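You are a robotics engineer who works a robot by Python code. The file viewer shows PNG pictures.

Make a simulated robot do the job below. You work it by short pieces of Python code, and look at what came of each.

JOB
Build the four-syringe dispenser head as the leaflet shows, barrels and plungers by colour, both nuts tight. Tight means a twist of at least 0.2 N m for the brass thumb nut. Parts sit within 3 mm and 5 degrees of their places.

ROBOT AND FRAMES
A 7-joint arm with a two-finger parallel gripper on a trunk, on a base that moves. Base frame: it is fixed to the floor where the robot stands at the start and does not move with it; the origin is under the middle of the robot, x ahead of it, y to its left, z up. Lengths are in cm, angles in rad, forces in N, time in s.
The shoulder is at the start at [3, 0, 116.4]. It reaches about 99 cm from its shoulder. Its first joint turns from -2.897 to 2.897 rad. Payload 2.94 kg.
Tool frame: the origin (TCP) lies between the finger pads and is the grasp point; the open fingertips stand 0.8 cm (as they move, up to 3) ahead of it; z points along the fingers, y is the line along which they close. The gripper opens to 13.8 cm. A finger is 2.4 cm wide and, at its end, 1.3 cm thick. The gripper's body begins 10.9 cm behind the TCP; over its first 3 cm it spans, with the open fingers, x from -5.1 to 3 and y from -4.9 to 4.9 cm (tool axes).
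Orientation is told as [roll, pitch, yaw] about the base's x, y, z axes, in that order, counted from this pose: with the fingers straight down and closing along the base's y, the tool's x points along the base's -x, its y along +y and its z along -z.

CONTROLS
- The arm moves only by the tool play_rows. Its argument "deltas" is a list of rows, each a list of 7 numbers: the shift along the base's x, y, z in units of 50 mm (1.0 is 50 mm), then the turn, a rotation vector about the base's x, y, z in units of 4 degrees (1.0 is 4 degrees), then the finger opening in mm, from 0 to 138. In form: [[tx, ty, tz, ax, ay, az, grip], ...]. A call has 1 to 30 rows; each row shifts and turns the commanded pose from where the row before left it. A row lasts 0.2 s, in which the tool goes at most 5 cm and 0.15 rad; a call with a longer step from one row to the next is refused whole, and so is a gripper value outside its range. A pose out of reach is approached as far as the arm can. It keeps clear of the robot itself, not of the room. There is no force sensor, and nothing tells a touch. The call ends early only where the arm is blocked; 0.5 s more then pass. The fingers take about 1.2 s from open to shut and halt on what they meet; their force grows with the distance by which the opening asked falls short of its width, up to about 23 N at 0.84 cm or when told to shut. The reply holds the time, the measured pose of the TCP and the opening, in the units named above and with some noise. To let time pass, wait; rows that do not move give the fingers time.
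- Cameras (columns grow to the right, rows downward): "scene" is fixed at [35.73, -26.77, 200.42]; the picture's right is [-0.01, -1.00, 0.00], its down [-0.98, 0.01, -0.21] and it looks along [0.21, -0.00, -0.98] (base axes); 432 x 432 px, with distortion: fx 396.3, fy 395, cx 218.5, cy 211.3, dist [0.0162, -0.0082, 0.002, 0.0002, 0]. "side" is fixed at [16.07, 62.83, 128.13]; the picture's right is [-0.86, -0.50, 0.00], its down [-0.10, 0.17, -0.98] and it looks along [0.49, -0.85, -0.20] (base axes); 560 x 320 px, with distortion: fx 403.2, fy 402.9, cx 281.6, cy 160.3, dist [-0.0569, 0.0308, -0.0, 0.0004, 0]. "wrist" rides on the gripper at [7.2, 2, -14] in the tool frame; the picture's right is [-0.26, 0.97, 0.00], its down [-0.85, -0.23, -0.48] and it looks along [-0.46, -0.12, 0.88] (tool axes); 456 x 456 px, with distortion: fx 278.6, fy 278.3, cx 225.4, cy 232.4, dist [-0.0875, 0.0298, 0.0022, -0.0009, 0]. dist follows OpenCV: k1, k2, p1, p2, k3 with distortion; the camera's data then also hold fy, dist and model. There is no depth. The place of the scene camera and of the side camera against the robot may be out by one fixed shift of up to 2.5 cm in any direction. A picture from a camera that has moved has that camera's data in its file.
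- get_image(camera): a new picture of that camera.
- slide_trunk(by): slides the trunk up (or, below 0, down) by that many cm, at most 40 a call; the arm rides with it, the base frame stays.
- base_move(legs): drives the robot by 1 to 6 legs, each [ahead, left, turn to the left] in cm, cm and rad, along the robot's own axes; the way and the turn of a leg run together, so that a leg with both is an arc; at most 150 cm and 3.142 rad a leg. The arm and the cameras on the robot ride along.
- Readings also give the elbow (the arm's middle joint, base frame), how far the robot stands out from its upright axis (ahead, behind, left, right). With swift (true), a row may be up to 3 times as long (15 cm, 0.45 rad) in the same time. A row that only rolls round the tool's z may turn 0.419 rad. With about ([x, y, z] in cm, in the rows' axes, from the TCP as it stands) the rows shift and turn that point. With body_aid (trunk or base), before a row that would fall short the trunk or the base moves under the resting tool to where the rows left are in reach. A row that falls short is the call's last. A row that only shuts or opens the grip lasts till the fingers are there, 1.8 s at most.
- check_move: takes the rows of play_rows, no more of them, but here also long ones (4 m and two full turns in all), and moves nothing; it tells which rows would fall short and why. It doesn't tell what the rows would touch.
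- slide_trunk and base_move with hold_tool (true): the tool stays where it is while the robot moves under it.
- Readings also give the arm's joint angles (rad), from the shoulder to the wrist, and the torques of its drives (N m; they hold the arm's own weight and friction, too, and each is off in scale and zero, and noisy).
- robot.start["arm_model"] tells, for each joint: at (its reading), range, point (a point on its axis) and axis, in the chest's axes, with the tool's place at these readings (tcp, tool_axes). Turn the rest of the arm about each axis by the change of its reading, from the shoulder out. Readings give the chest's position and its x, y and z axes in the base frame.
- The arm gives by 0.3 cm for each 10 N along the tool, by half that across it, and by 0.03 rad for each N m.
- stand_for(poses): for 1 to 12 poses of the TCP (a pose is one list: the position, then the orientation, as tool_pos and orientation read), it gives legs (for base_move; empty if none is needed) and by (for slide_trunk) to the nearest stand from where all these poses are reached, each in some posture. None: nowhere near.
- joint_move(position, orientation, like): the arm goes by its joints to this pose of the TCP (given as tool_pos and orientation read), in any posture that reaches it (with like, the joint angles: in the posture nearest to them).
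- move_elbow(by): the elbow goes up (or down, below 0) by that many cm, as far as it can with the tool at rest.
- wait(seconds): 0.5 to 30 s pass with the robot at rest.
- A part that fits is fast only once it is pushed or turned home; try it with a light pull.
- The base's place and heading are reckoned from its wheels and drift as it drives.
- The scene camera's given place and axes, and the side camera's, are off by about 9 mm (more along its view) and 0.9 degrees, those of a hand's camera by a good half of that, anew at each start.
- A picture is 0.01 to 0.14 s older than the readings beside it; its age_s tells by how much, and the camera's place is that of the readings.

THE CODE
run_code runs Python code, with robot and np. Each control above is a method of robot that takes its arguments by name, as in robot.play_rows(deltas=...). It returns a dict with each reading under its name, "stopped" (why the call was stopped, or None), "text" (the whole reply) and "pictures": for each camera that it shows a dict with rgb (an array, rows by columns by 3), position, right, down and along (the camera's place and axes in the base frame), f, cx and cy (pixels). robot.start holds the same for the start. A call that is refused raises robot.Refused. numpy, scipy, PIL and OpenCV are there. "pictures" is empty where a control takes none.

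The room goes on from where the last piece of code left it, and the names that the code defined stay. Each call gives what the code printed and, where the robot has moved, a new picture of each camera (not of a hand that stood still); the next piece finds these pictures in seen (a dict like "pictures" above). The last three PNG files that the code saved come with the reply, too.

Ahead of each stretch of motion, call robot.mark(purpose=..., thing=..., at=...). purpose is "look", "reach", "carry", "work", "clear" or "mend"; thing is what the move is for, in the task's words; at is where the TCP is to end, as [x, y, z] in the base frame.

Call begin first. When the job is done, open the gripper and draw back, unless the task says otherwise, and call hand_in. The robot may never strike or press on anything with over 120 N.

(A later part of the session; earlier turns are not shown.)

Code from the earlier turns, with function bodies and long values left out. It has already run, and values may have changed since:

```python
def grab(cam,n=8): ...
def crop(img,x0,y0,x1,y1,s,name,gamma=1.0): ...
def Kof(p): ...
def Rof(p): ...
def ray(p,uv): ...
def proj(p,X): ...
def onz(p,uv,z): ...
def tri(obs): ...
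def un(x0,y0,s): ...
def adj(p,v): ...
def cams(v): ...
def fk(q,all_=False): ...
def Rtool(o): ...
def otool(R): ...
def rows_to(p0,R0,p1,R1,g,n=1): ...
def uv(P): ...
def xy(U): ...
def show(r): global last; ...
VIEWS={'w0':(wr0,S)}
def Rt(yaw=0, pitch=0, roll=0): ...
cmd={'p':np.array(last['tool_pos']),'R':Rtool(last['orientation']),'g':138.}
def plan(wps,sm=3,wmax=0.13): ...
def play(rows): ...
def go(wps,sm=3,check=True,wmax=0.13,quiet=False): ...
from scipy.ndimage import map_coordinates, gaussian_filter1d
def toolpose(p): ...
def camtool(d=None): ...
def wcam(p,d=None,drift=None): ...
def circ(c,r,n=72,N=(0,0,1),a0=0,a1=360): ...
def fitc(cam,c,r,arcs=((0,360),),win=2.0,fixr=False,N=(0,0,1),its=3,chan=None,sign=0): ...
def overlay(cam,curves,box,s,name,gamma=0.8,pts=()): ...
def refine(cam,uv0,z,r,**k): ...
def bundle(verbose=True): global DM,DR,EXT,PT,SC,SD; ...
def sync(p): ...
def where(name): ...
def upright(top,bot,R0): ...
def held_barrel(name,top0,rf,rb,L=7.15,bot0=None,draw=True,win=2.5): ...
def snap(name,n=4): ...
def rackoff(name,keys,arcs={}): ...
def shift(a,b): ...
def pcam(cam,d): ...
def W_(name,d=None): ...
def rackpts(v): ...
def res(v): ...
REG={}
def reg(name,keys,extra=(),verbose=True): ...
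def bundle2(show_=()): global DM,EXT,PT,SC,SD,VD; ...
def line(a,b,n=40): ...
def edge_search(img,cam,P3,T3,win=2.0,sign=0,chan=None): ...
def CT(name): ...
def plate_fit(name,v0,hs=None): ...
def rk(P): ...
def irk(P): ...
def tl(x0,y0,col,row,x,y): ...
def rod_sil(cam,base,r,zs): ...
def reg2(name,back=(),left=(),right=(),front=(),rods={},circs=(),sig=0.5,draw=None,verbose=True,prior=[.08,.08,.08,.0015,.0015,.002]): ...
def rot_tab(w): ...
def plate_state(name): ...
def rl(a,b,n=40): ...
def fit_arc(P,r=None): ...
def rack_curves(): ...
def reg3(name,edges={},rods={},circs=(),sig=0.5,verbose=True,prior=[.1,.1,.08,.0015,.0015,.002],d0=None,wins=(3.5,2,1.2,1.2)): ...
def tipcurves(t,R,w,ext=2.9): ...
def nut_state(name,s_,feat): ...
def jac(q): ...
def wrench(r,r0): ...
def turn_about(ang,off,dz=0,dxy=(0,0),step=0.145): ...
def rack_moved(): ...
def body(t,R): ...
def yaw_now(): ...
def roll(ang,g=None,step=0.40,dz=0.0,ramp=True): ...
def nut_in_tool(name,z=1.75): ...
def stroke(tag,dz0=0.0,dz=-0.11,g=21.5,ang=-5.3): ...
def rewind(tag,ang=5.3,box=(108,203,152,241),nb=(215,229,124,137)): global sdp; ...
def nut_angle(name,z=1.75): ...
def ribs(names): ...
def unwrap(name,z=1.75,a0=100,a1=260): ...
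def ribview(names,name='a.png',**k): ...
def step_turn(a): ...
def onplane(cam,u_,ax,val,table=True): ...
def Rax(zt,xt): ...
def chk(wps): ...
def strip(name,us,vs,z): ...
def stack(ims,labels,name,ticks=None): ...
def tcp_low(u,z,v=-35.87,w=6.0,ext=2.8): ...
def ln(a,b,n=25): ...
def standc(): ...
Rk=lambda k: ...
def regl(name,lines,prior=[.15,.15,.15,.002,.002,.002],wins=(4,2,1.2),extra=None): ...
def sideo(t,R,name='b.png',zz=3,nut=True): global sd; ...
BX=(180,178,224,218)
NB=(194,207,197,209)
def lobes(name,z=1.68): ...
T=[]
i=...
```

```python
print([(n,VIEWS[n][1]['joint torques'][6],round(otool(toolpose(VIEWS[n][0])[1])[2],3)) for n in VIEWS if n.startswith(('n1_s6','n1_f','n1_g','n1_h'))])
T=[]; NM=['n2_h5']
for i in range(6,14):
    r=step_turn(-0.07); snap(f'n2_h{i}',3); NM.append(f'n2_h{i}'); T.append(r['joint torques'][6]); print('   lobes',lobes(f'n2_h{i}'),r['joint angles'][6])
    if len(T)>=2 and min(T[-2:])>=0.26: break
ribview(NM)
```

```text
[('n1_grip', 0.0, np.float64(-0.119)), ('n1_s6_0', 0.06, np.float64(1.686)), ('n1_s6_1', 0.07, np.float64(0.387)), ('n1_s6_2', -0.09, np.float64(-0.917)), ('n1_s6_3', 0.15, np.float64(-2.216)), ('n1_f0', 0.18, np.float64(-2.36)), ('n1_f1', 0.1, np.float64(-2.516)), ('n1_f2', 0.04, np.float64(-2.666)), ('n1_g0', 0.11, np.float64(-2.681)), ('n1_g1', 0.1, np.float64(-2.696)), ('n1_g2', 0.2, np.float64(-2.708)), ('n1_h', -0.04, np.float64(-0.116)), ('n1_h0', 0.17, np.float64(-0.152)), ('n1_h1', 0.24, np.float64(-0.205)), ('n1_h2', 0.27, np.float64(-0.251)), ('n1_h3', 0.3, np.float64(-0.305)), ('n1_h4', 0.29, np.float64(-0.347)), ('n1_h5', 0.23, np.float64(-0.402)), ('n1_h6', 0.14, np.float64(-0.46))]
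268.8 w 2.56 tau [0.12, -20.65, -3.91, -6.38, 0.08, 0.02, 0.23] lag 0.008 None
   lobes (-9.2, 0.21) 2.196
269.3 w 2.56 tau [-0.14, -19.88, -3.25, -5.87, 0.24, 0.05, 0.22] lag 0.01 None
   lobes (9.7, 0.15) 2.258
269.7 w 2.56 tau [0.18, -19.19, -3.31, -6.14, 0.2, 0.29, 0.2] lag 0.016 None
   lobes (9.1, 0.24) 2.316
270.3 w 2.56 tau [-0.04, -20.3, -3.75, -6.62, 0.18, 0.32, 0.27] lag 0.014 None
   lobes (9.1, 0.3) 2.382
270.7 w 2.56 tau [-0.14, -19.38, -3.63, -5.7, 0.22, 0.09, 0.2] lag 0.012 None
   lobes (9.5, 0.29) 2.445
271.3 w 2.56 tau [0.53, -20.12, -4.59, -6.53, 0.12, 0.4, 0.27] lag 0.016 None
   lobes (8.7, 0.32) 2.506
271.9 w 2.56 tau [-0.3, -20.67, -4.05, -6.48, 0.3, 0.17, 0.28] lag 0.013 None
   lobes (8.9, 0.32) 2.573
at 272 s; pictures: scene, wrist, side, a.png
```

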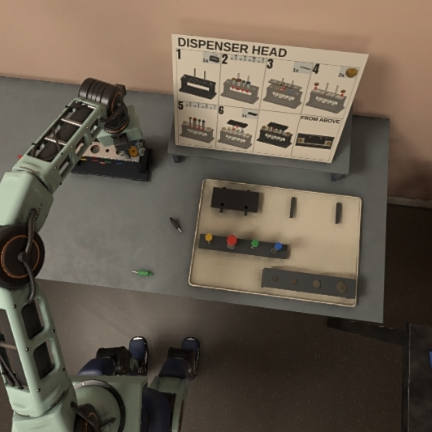

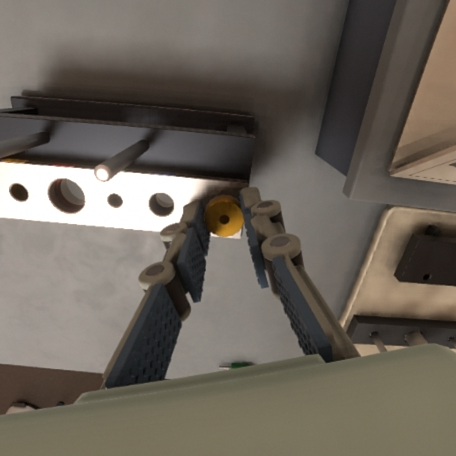

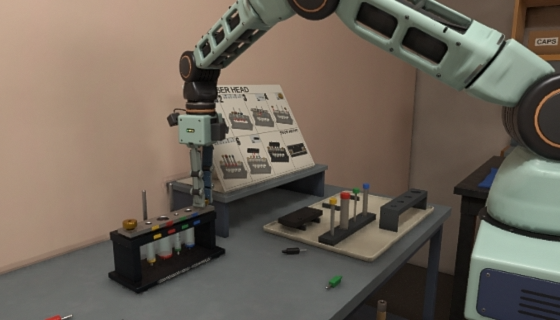

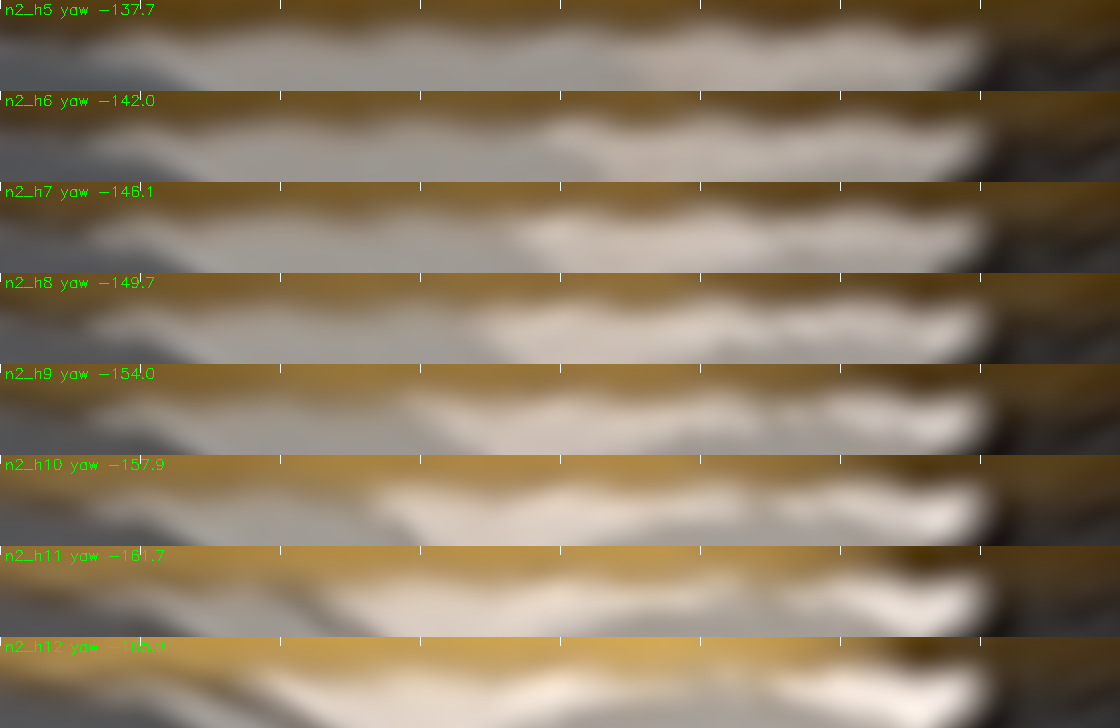

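```python
T=[]; NM=['n2_h12']
for i in range(13,17):
    r=step_turn(-0.07); snap(f'n2_h{i}',3); NM.append(f'n2_h{i}'); T.append(r['joint torques'][6]); print('   lobes',lobes(f'n2_h{i}'),r['joint angles'][6])
    if len(T)>=2 and (min(T[-2:])>=0.29 or T[-1]<0.17): break
ribview(NM); rack_moved()
```

```text
272.3 w 2.56 tau [-0.23, -20.56, -4.41, -6.08, 0.24, 0.1, 0.24] lag 0.017 None
   lobes (8.1, 0.33) 2.635
272.8 w 2.56 tau [-0.26, -20.11, -4.16, -6.6, 0.34, 0.12, 0.27] lag 0.018 None
   lobes (8.1, 0.31) 2.697
273.3 w 2.56 tau [-0.05, -20.32, -4.68, -6.51, 0.27, -0.01, 0.26] lag 0.018 None
   lobes (9.0, 0.44) 2.759
273.9 w 2.56 tau [-1.05, -20.59, -3.74, -7.0, 0.63, 0.31, 0.26] lag 0.011 None
   lobes (9.6, 0.29) 2.831
side base L (array([ 0.19, -0.05], dtype=float32), 0.998) base R (array([0.11, 0.03], dtype=float32), 0.996) scene R (array([0.14, 0.01], dtype=float32), 0.996)
at 274 s; pictures: scene, wrist, side, a.png
```

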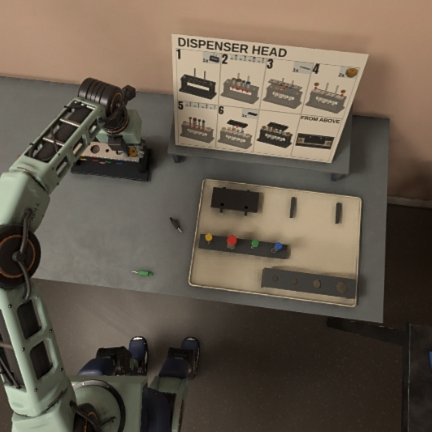

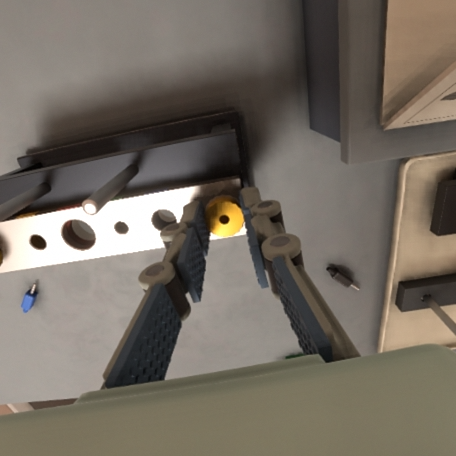

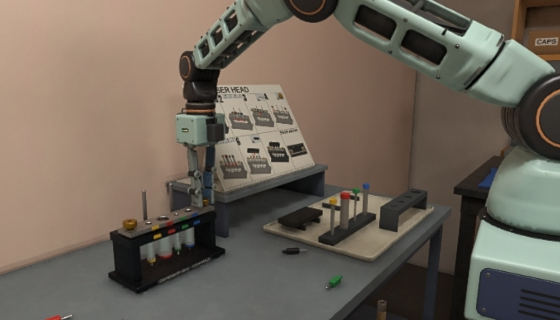

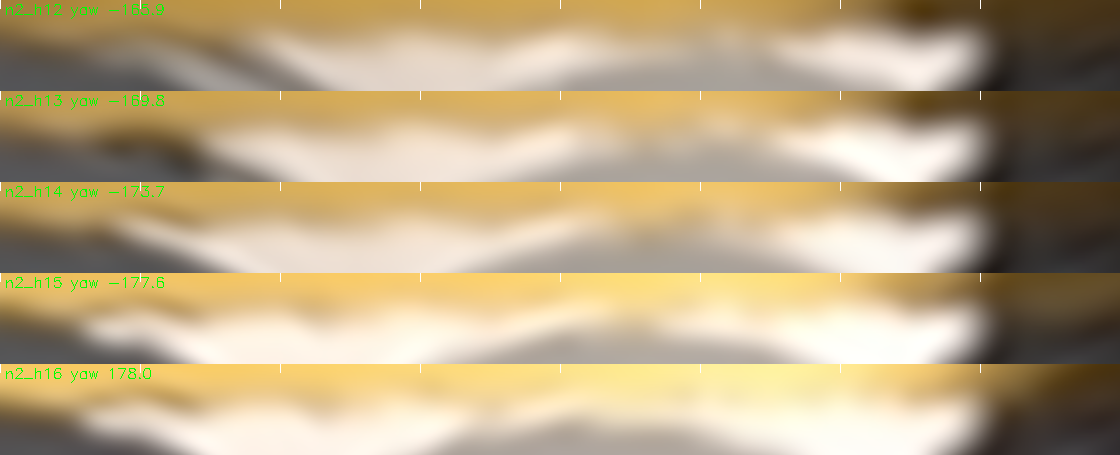

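```python
print([l for l in last['text'].split('\n') if 'allow' in l], yaw_now())
robot.mark(purpose='work',thing='brass thumb nut 2: tighten',at=xy([75.53,6.15,102.18]).tolist())
go([(None,None,34,1)],sm=1,quiet=True); print('open',last['joint torques'])
roll(3.75); snap('n2_o6',3); nut_in_tool('n2_o6',1.7); where('n2_o6'); print(lobes('n2_o6'))
crop(W_('n2_o6'),150,130,310,290,6,'a.png',0.8); sd=grab('side',8); crop(sd,*BX,22,'b.png',0.6)
```

```text
["joints allow a turn about the tool's z of: [0.349, -6.283]"] -3.069999999999999
open [0.12, -21.09, -4.26, -7.06, 0.12, 0.13, 0.05]
t 277.3 uvz [ 75.332   5.815 102.39 ] ori [-0.003, 0.006, 0.571] w 3.38 stopped None
  q [0.148, 0.911, 0.171, 1.148, -0.159, 1.096, -0.543] 
  tau [0.34, -21.26, 0.61, -7.5, 0.12, -0.01, 0.02] chest [9.7, 0.71, 123.14] base [9.72, 0.8, -0.005]
  meas-cmd [-0.188 -0.345  0.21 ] [-0.006  0.003  0.01 ]
n2_o6 nut in tool [-0.113 -0.055  1.7  ] 0.321 0.01
n2_o6 tool [ 75.383   5.837 102.527] rpy(table) [-0.002  0.002  0.691] cmd [ 75.52   6.16 102.18]
(-4.0, 0.26)
at 277 s; pictures: scene, wrist, side, a.png, b.png
```

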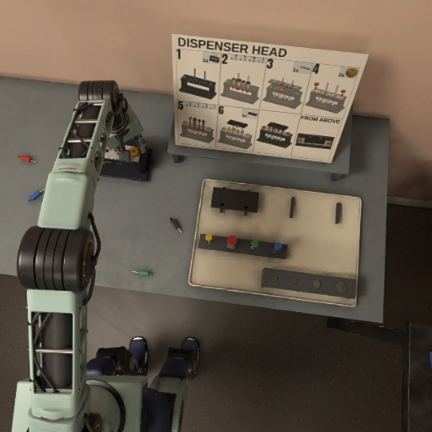

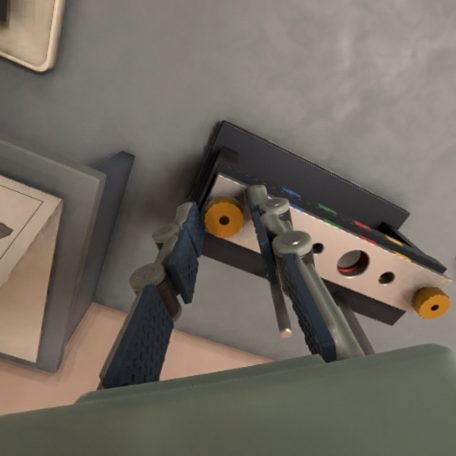

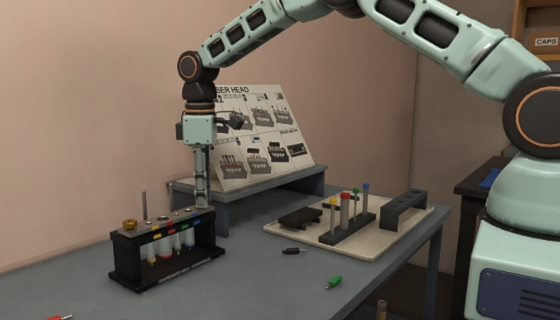

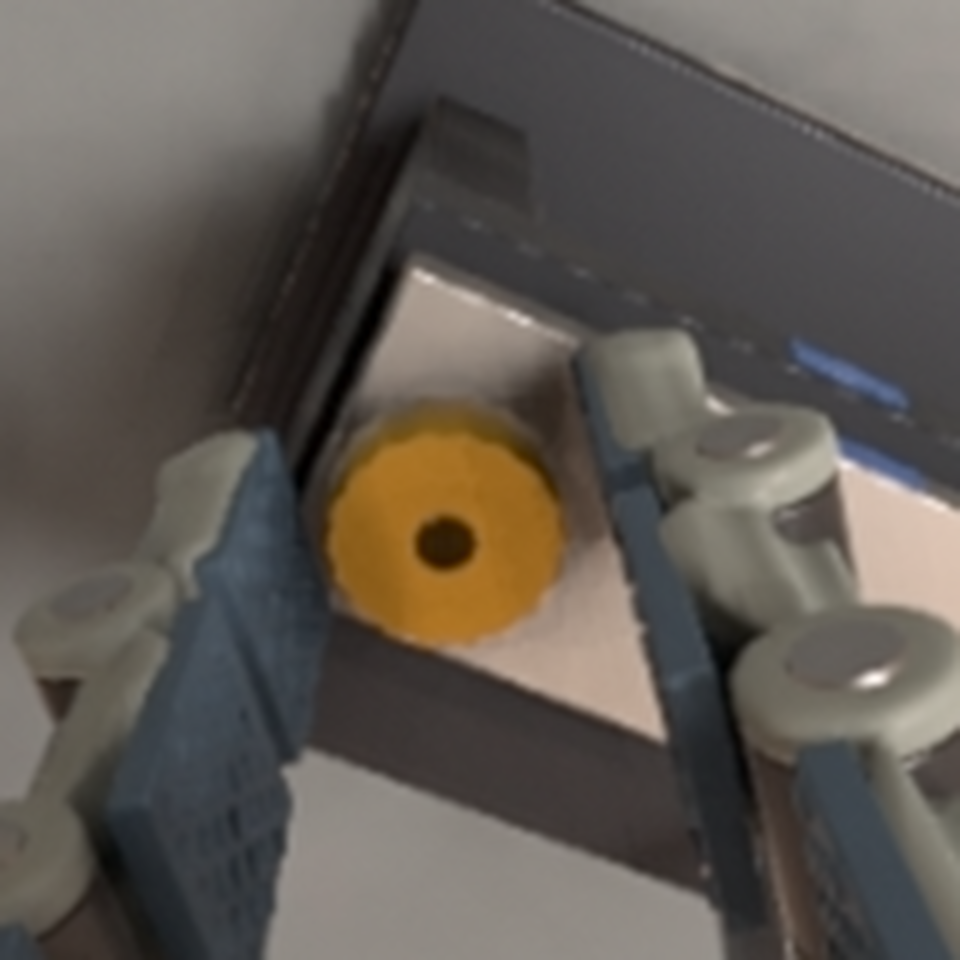

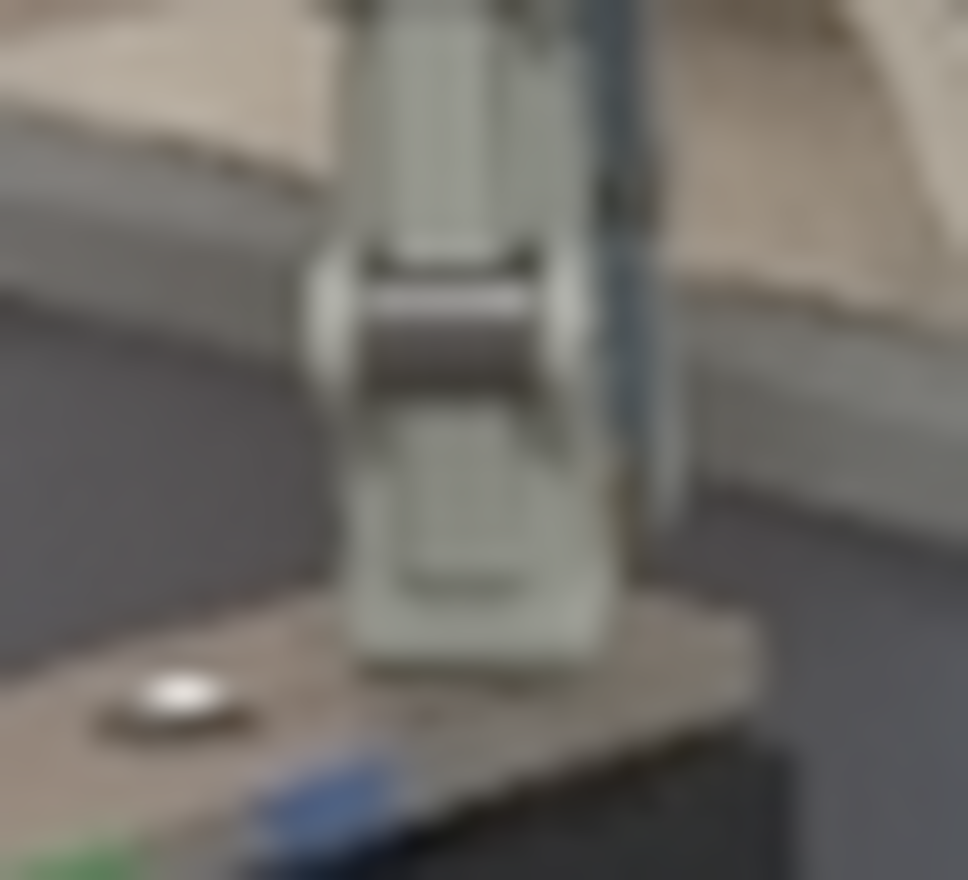

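```python
robot.mark(purpose='work',thing='brass thumb nut 2: tighten',at=xy([75.58,6.2,102.18]).tolist())
go([([75.58,6.2,102.18],None,27,1),(None,None,0,1)],sm=1,quiet=True); print(last['gripper_width'],last['joint torques']); snap('n2_k',3); print(lobes('n2_k'))
T=[]; NM=['n2_k']; L0=[]
for i in range(7):
    r=step_turn(-0.08); snap(f'n2_k{i}',3); NM.append(f'n2_k{i}'); T.append(r['joint torques'][6]); L0.append(lobes(f'n2_k{i}')); print('   lobes',L0[-1])
    if len(T)>=3 and (np.mean(T[-2:])>=0.335 or T[-1]<max(T)-0.11): break
ribview(NM)
```

```text
2.53 [0.24, -21.66, 0.71, -8.62, -0.09, -0.63, -0.05]
(-3.5, 0.25)
278.9 w 2.56 tau [0.26, -21.7, 0.51, -8.82, 0.21, -0.37, 0.32] lag 0.014 None
   lobes (-0.3, 0.3)
279.3 w 2.62 tau [0.69, -21.39, -0.1, -8.35, -0.02, -0.01, 0.18] lag 0.015 None
   lobes (4.2, 0.4)
279.9 w 2.62 tau [-0.07, -21.96, 0.17, -7.62, 0.24, 0.08, 0.25] lag 0.009 None
   lobes (8.5, 0.33)
280.3 w 2.62 tau [-0.04, -21.57, 0.06, -7.88, 0.11, 0.0, 0.15] lag 0.014 None
   lobes (-6.9, 0.32)
at 280 s; pictures: scene, wrist, side, a.png
```

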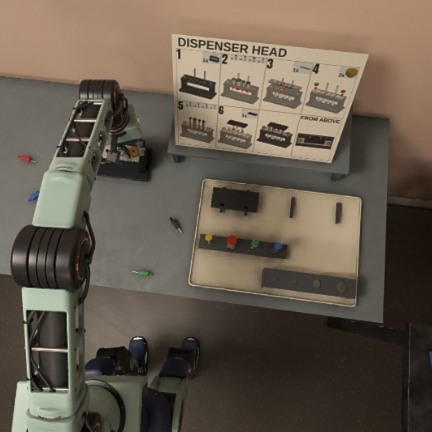

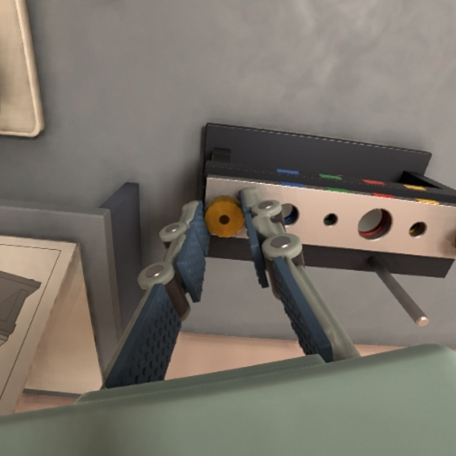

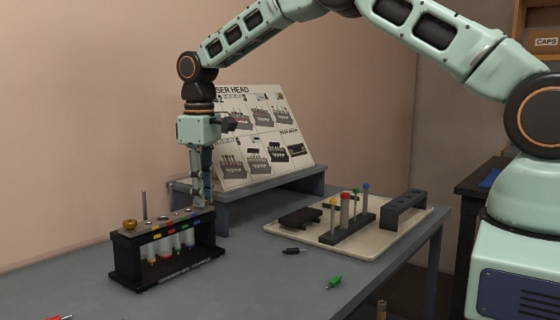

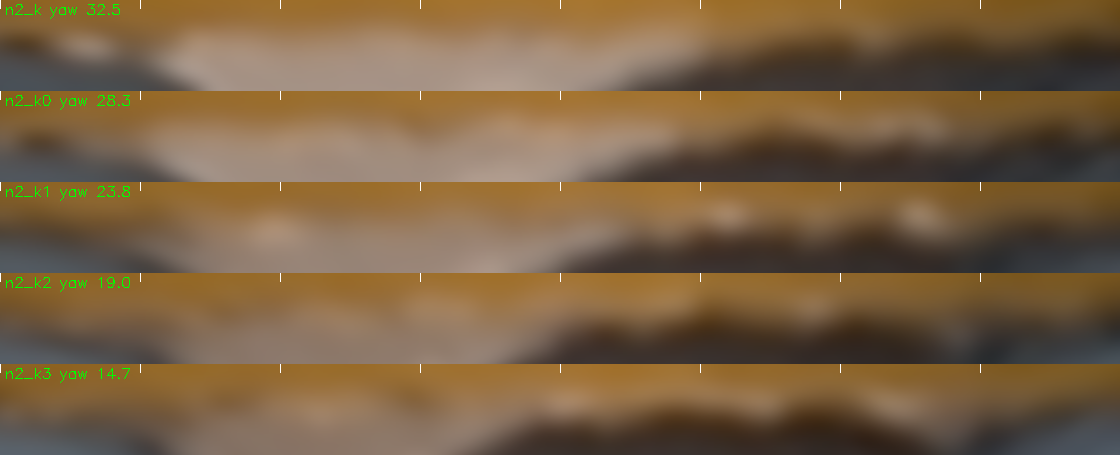

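```python
U0=uv(cmd['p'])
robot.mark(purpose='clear',thing='brass thumb nut 2',at=xy(U0+[0,0,4]).tolist())
go([(None,None,35,1)],sm=1,quiet=True)
RP=Rt(np.pi/2)
robot.mark(purpose='reach',thing='yellow plunger',at=xy([55.38,-16.8,104.0]).tolist())
go([(U0+[0,0,3.6],None,None,2.0),([70,0,108],Rt(0.75),None,4),([57,-15,106.5],RP,34,4),([55.38,-16.8,104.0],RP,34,1.8)],sm=3,wmax=0.14)
snap('py_pre',6); where('py_pre'); crop(W_('py_pre'),0,0,456,456,2.4,'a.png',0.8)
sd=grab('side',10); crop(sd,100,180,240,295,8,'b.png',0.6)
```

```text
t 284.4 uvz [ 55.25 -16.92 104.19] ori [-0.002, 0.0, 1.455] w 3.47 stopped None
  q [0.806, 0.497, 0.333, 1.876, -0.218, 0.799, -1.819] 
  tau [-0.26, -14.84, 1.17, -6.25, -0.08, 0.08, 0.04] chest [9.7, 0.72, 123.14] base [9.72, 0.8, -0.005]
  rows 15 meas-cmd [-0.13 -0.12  0.19] [-0.    -0.002  0.003]
py_pre tool [ 55.31  -16.809 104.284] rpy(table) [-0.002 -0.     1.575] cmd [ 55.38 -16.8  104.  ]
at 284 s; pictures: scene, wrist, side, a.png, b.png
```

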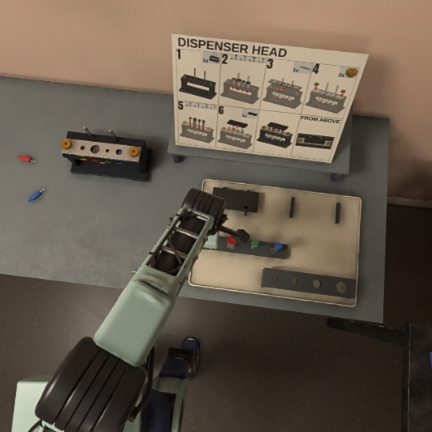

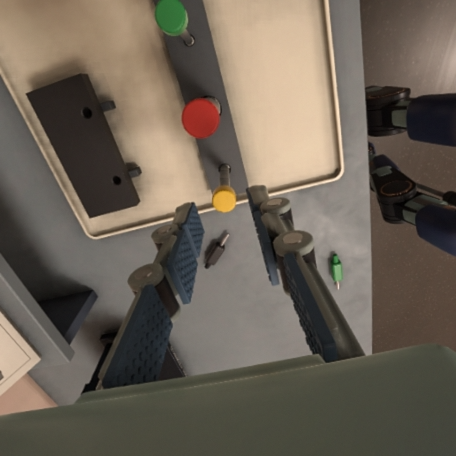

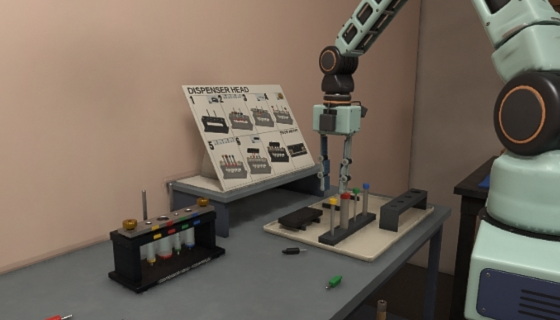

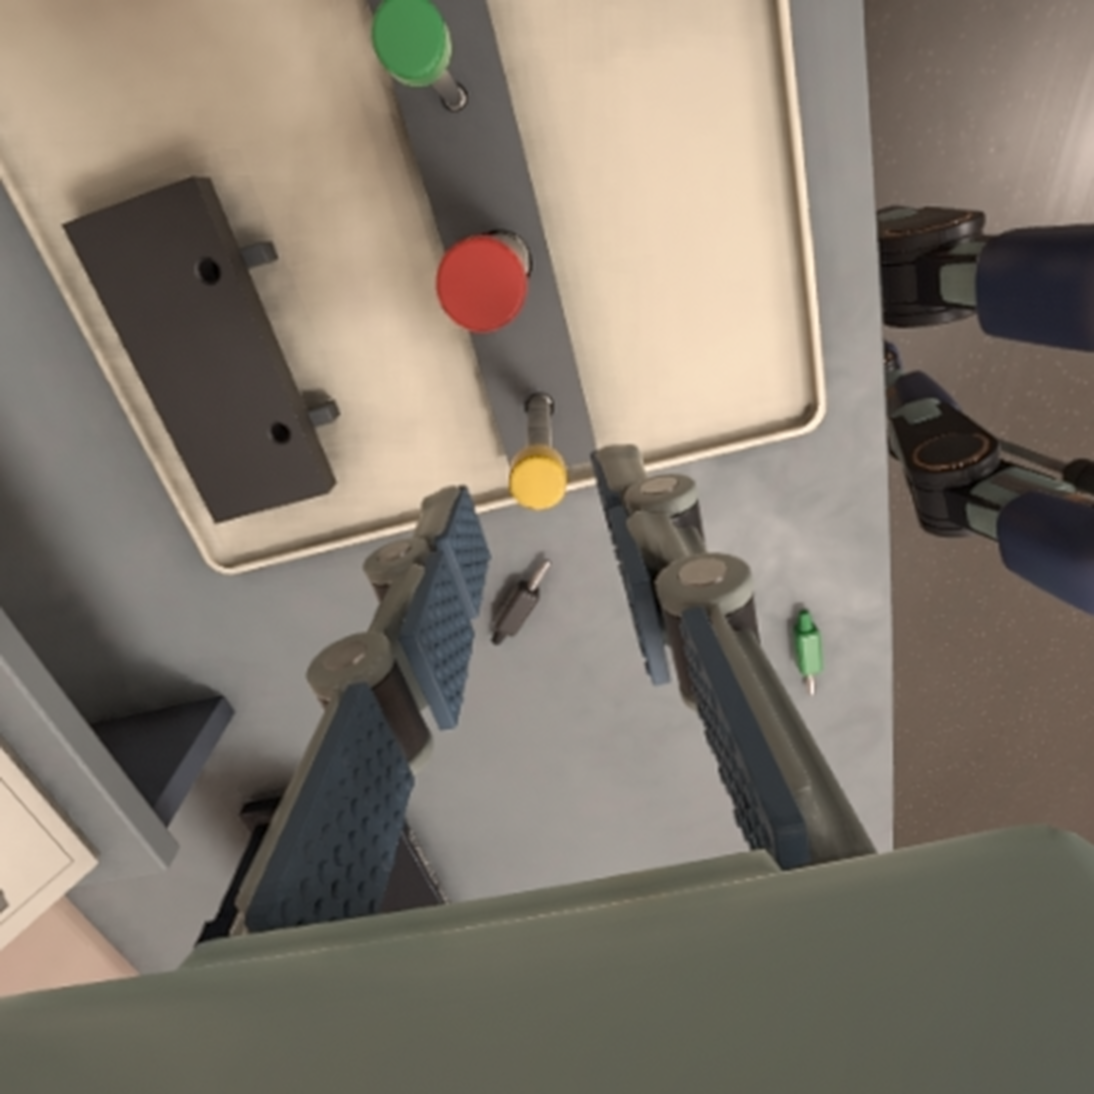

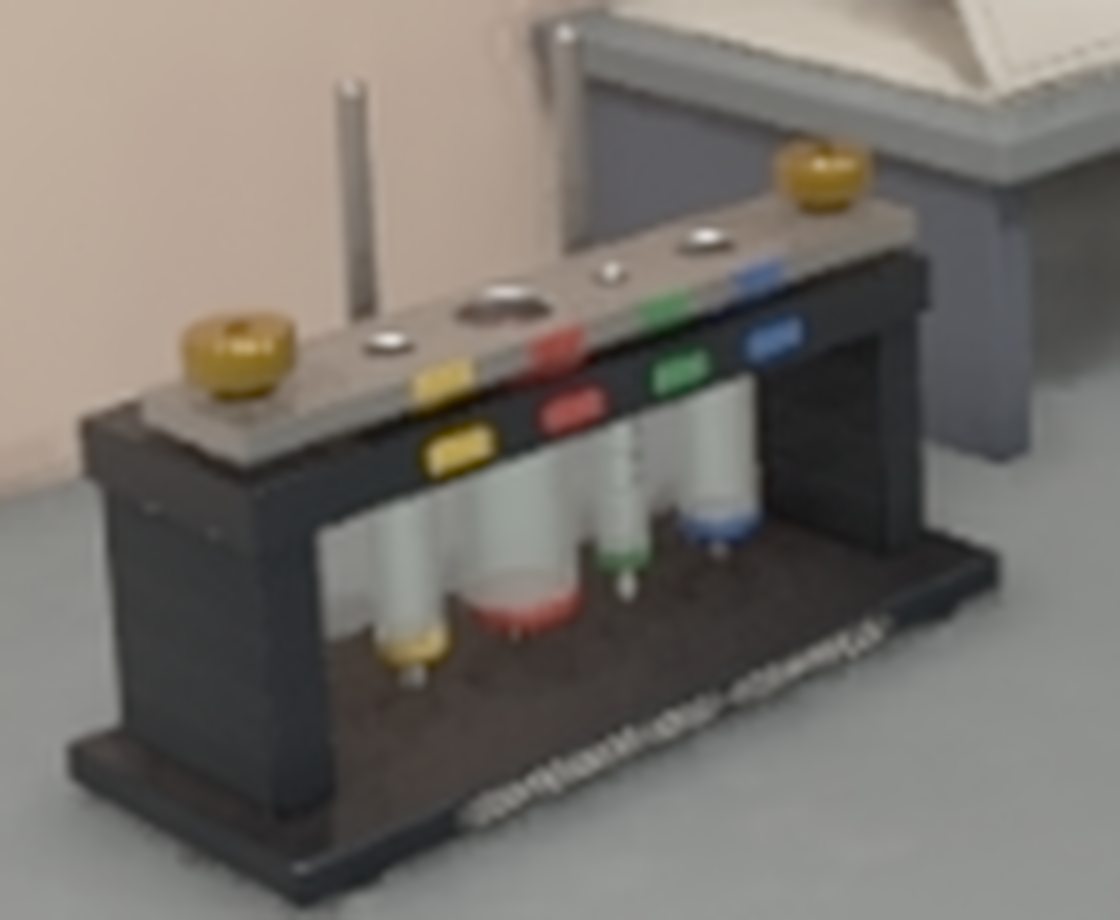

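```python
CH={'y':[1,0.5,-1.5],'r':[1,-0.5,-0.5],'g':[-0.7,1,-0.3],'b':[-0.8,-0.2,1]}
PV={'y':-17.0,'r':-23.03,'g':-29.0,'b':-35.05}; HR={'y':0.9,'r':1.28,'g':0.9,'b':0.92}; SR={'y':0.45,'r':1.15,'g':0.28,'b':0.68}
c=W_('py_pre'); t,R=toolpose(VIEWS['py_pre'][0]); cur=[]
for k,px in (('y',(538,484)),('r',(481,284)),('g',(411,36))):
    for zz in (99.15,99.35):
        h,r_,e,_=fitc(c,onz(c,np.array(px)/2.4,zz),HR[k],win=2.5,arcs=((-20,200),) if k!='g' else ((20,160),(200,340))); print(k,uv(h),round(r_,3),round(e,2),'in tool',R.T@(h-t))
    cur.append(circ(h,r_,30))
for k,px in (('y',(539,404)),('g',(455,98))):
    h,r_,e,_=fitc(c,onz(c,np.array(px)/2.4,90.1),SR[k]+0.15,win=1.5,arcs=((170,370),)); print(k,'hole',uv(h),round(r_,3),round(e,2)); cur.append(circ(h,r_,16))
overlay(c,cur,(170,90,260,220),9,'a.png',0.8)
crop(W_('n2_push'),130,0,330,200,6,'b.png',0.8)
for nm in ['n2_top','n2_at','n1_pre','n1_b']:
    cc=REG[nm][0] if nm in REG else W_(nm)
    for k in 'yrgb':
        p=xy([55.41,PV[k],99.15]); q=proj(cc,p)[0]
        if np.all(q>15) and q[0]<440 and q[1]<345:
            h,r_,e,_=fitc(cc,p,HR[k],win=4,arcs=((-80,80),)); print(nm,k,uv(h),round(r_,3),round(e,2))
```

```text
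y [ 55.39  -16.698  99.15 ] 0.906 0.16 in tool [-0.11  -0.074  5.134]
y [ 55.369 -16.775  99.35 ] 0.898 0.18 in tool [-0.033 -0.052  4.934]
r [ 55.381 -22.719  99.15 ] 1.251 0.11 in tool [ 5.911 -0.039  5.133]
r [ 55.359 -22.733  99.35 ] 1.238 0.1 in tool [ 5.925 -0.017  4.933]
g [ 55.378 -28.713  99.15 ] 0.9 0.24 in tool [11.906 -0.011  5.132]
g [ 55.361 -28.658  99.35 ] 0.894 0.3 in tool [11.85   0.005  4.932]
y hole [ 55.459 -16.715  90.1  ] 0.618 0.2
g hole [ 55.374 -28.709  90.1  ] 0.381 0.12
n2_top g [ 55.376 -29.058  99.15 ] 0.887 0.11
n2_top b [ 55.37  -35.042  99.15 ] 0.889 0.09
n1_pre r [ 55.305 -22.877  99.15 ] 1.377 0.53
n1_pre g [ 55.616 -28.989  99.15 ] 0.884 0.09
n1_b y [ 55.406 -17.046  99.15 ] 1.104 0.34
n1_b r [ 55.385 -22.909  99.15 ] 1.322 0.1
n1_b g [ 55.388 -28.983  99.15 ] 0.952 0.09
n1_b b [ 55.44  -35.036  99.15 ] 0.91 0.08
at 284 s; pictures: a.png, b.png
```

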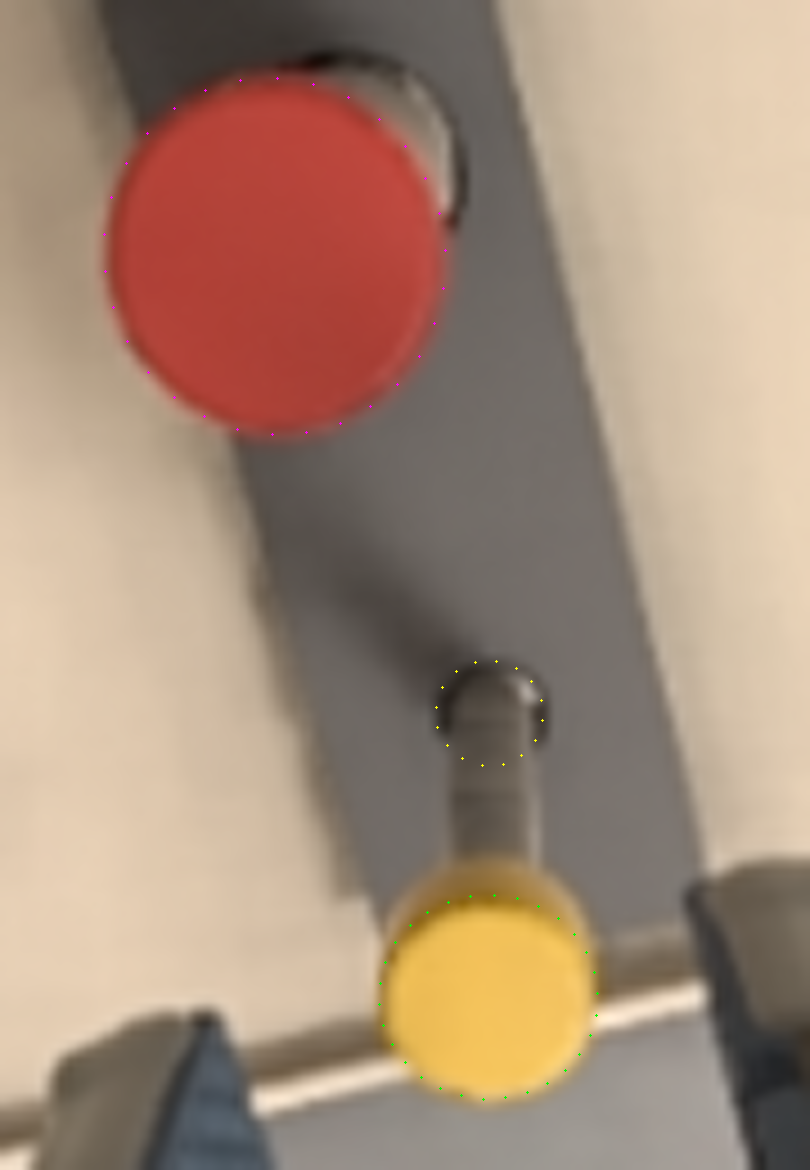

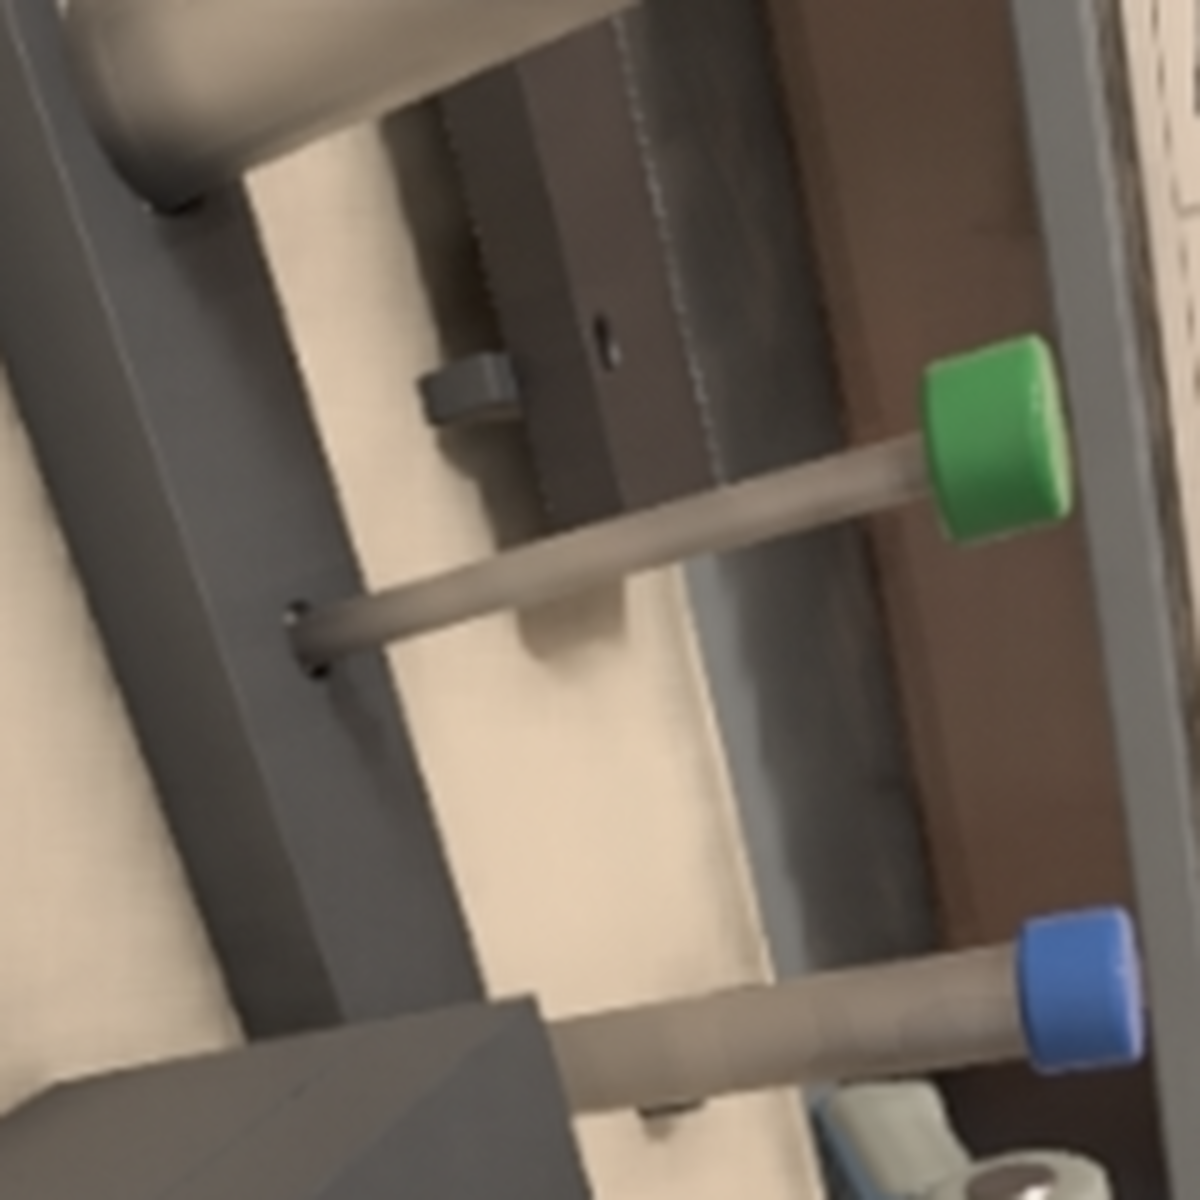

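```python
robot.mark(purpose='reach',thing='yellow plunger',at=xy([55.41,-16.72,100.2]).tolist())
go([([55.41,-16.72,101.5],None,29,1.3),([55.41,-16.72,100.2],None,27,0.7)],sm=2)
snap('py_at',5); ct=CT('py_at')
def head(name,k,z0,fixr=False,verbose=True):
    ct=CT(name); h,r_,e,_=fitc(ct,[0,0,z0],HR[k],win=4,arcs=((100,260),(-35,35)),fixr=fixr)
    if verbose: print(name,'head in tool',h,'r',round(r_,3),'rms',round(e,2))
    return h,r_
h,r_=head('py_at','y',1.35); overlay(ct,[circ(h,r_,30),circ(np.array([0,-0.04,10.4]),0.6,16)],(185,140,265,250),9,'a.png',0.8); where('py_at')
```

```text
t 286.1 uvz [ 55.255 -16.97  100.39 ] ori [-0.001, 0.009, 1.457] w 2.71 stopped None
  q [0.777, 0.565, 0.302, 1.897, -0.258, 0.709, -1.782] 
  tau [0.12, -15.59, 1.25, -5.57, 0.02, 0.02, 0.03] chest [9.7, 0.7, 123.14] base [9.72, 0.81, -0.005]
  rows 5 meas-cmd [-0.155 -0.25   0.19 ] [-0.009  0.     0.005]
py_at head in tool [-0.177 -0.083  1.35 ] r 0.872 rms 0.12
py_at tool [ 55.32  -16.952 100.302] rpy(table) [-0.001  0.009  1.578] cmd [ 55.41 -16.72 100.2 ]
at 286 s; pictures: scene, wrist, side, a.png
```

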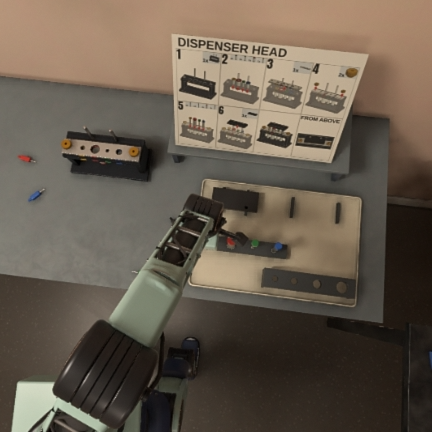

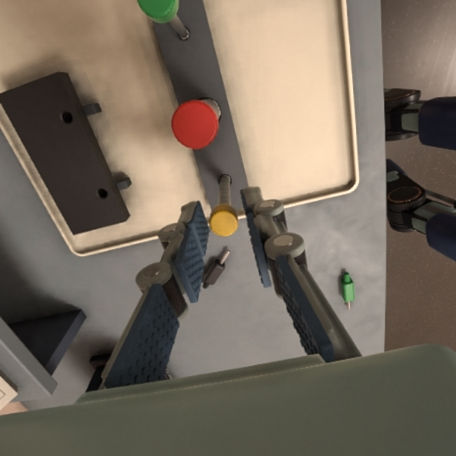

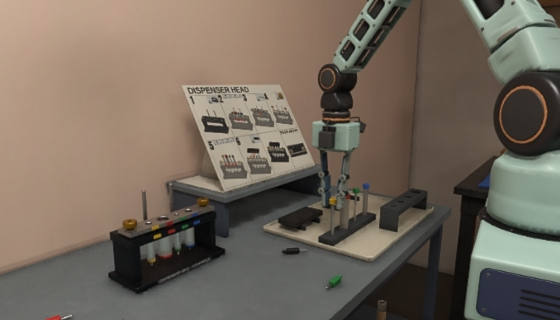

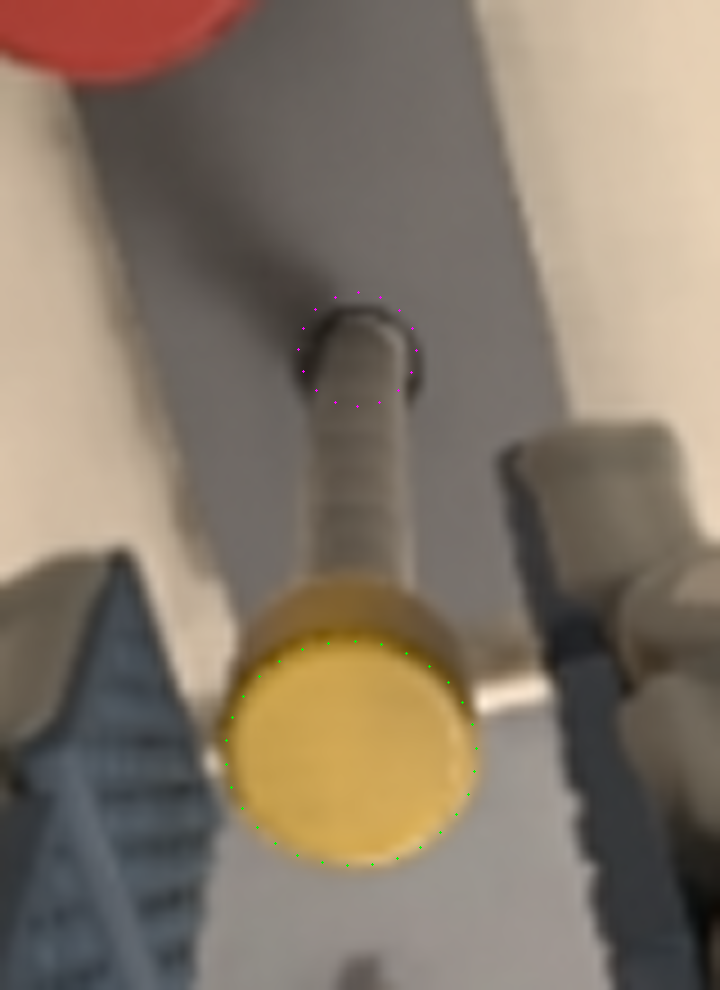

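```python
U0=uv(cmd['p'])
go([(U0+[0.03,0.05,0],None,19,1),(None,None,10,1),(None,None,10,1)],sm=1,quiet=True); print(last['gripper_width']); snap('py_grip',4); head('py_grip','y',1.25)
U0=uv(cmd['p']); HY=uv(rk([0,5.076,0])); print(HY)
robot.mark(purpose='carry',thing='yellow plunger',at=xy([75.48,20.35,113.1]).tolist())
go([(U0+[0,0,2.6],None,None,1.1),(U0+[1,2,8],None,None,3.2),([66,4,114.5],None,None,4.2),([74.8,19,114.3],None,None,4),([75.48,20.35,113.1],None,None,1.2)],sm=3)
snap('py_r1',8); where('py_r1'); head('py_r1','y',1.25)
overlay(W_('py_r1'),rack_curves(),(120,20,340,260),5,'a.png',0.8)
sd=grab('side',10); crop(sd,115,140,195,240,11,'b.png',0.6)
```

```text
1.76
py_grip head in tool [-0.147 -0.072  1.25 ] r 0.85 rms 0.26
[75.479 20.149 97.933]
t 291.8 uvz [ 75.304  20.122 113.22 ] ori [-0.003, 0.003, 1.458] w 1.76 stopped None
  q [-0.003, 0.92, 0.386, 0.845, -0.312, 1.421, -1.166] 
  tau [0.25, -21.72, 1.75, -8.0, 0.05, 0.04, -0.06] chest [9.69, 0.71, 123.14] base [9.72, 0.81, -0.005]
  rows 20 meas-cmd [-0.176 -0.228  0.12 ] [-0.003 -0.003  0.006]
py_r1 tool [ 75.415  20.088 113.324] rpy(table) [-0.     0.001  1.576] cmd [ 75.48  20.35 113.1 ]
py_r1 head in tool [-0.128 -0.067  1.25 ] r 0.816 rms 0.18
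at 292 s; pictures: scene, wrist, side, a.png, b.png
```

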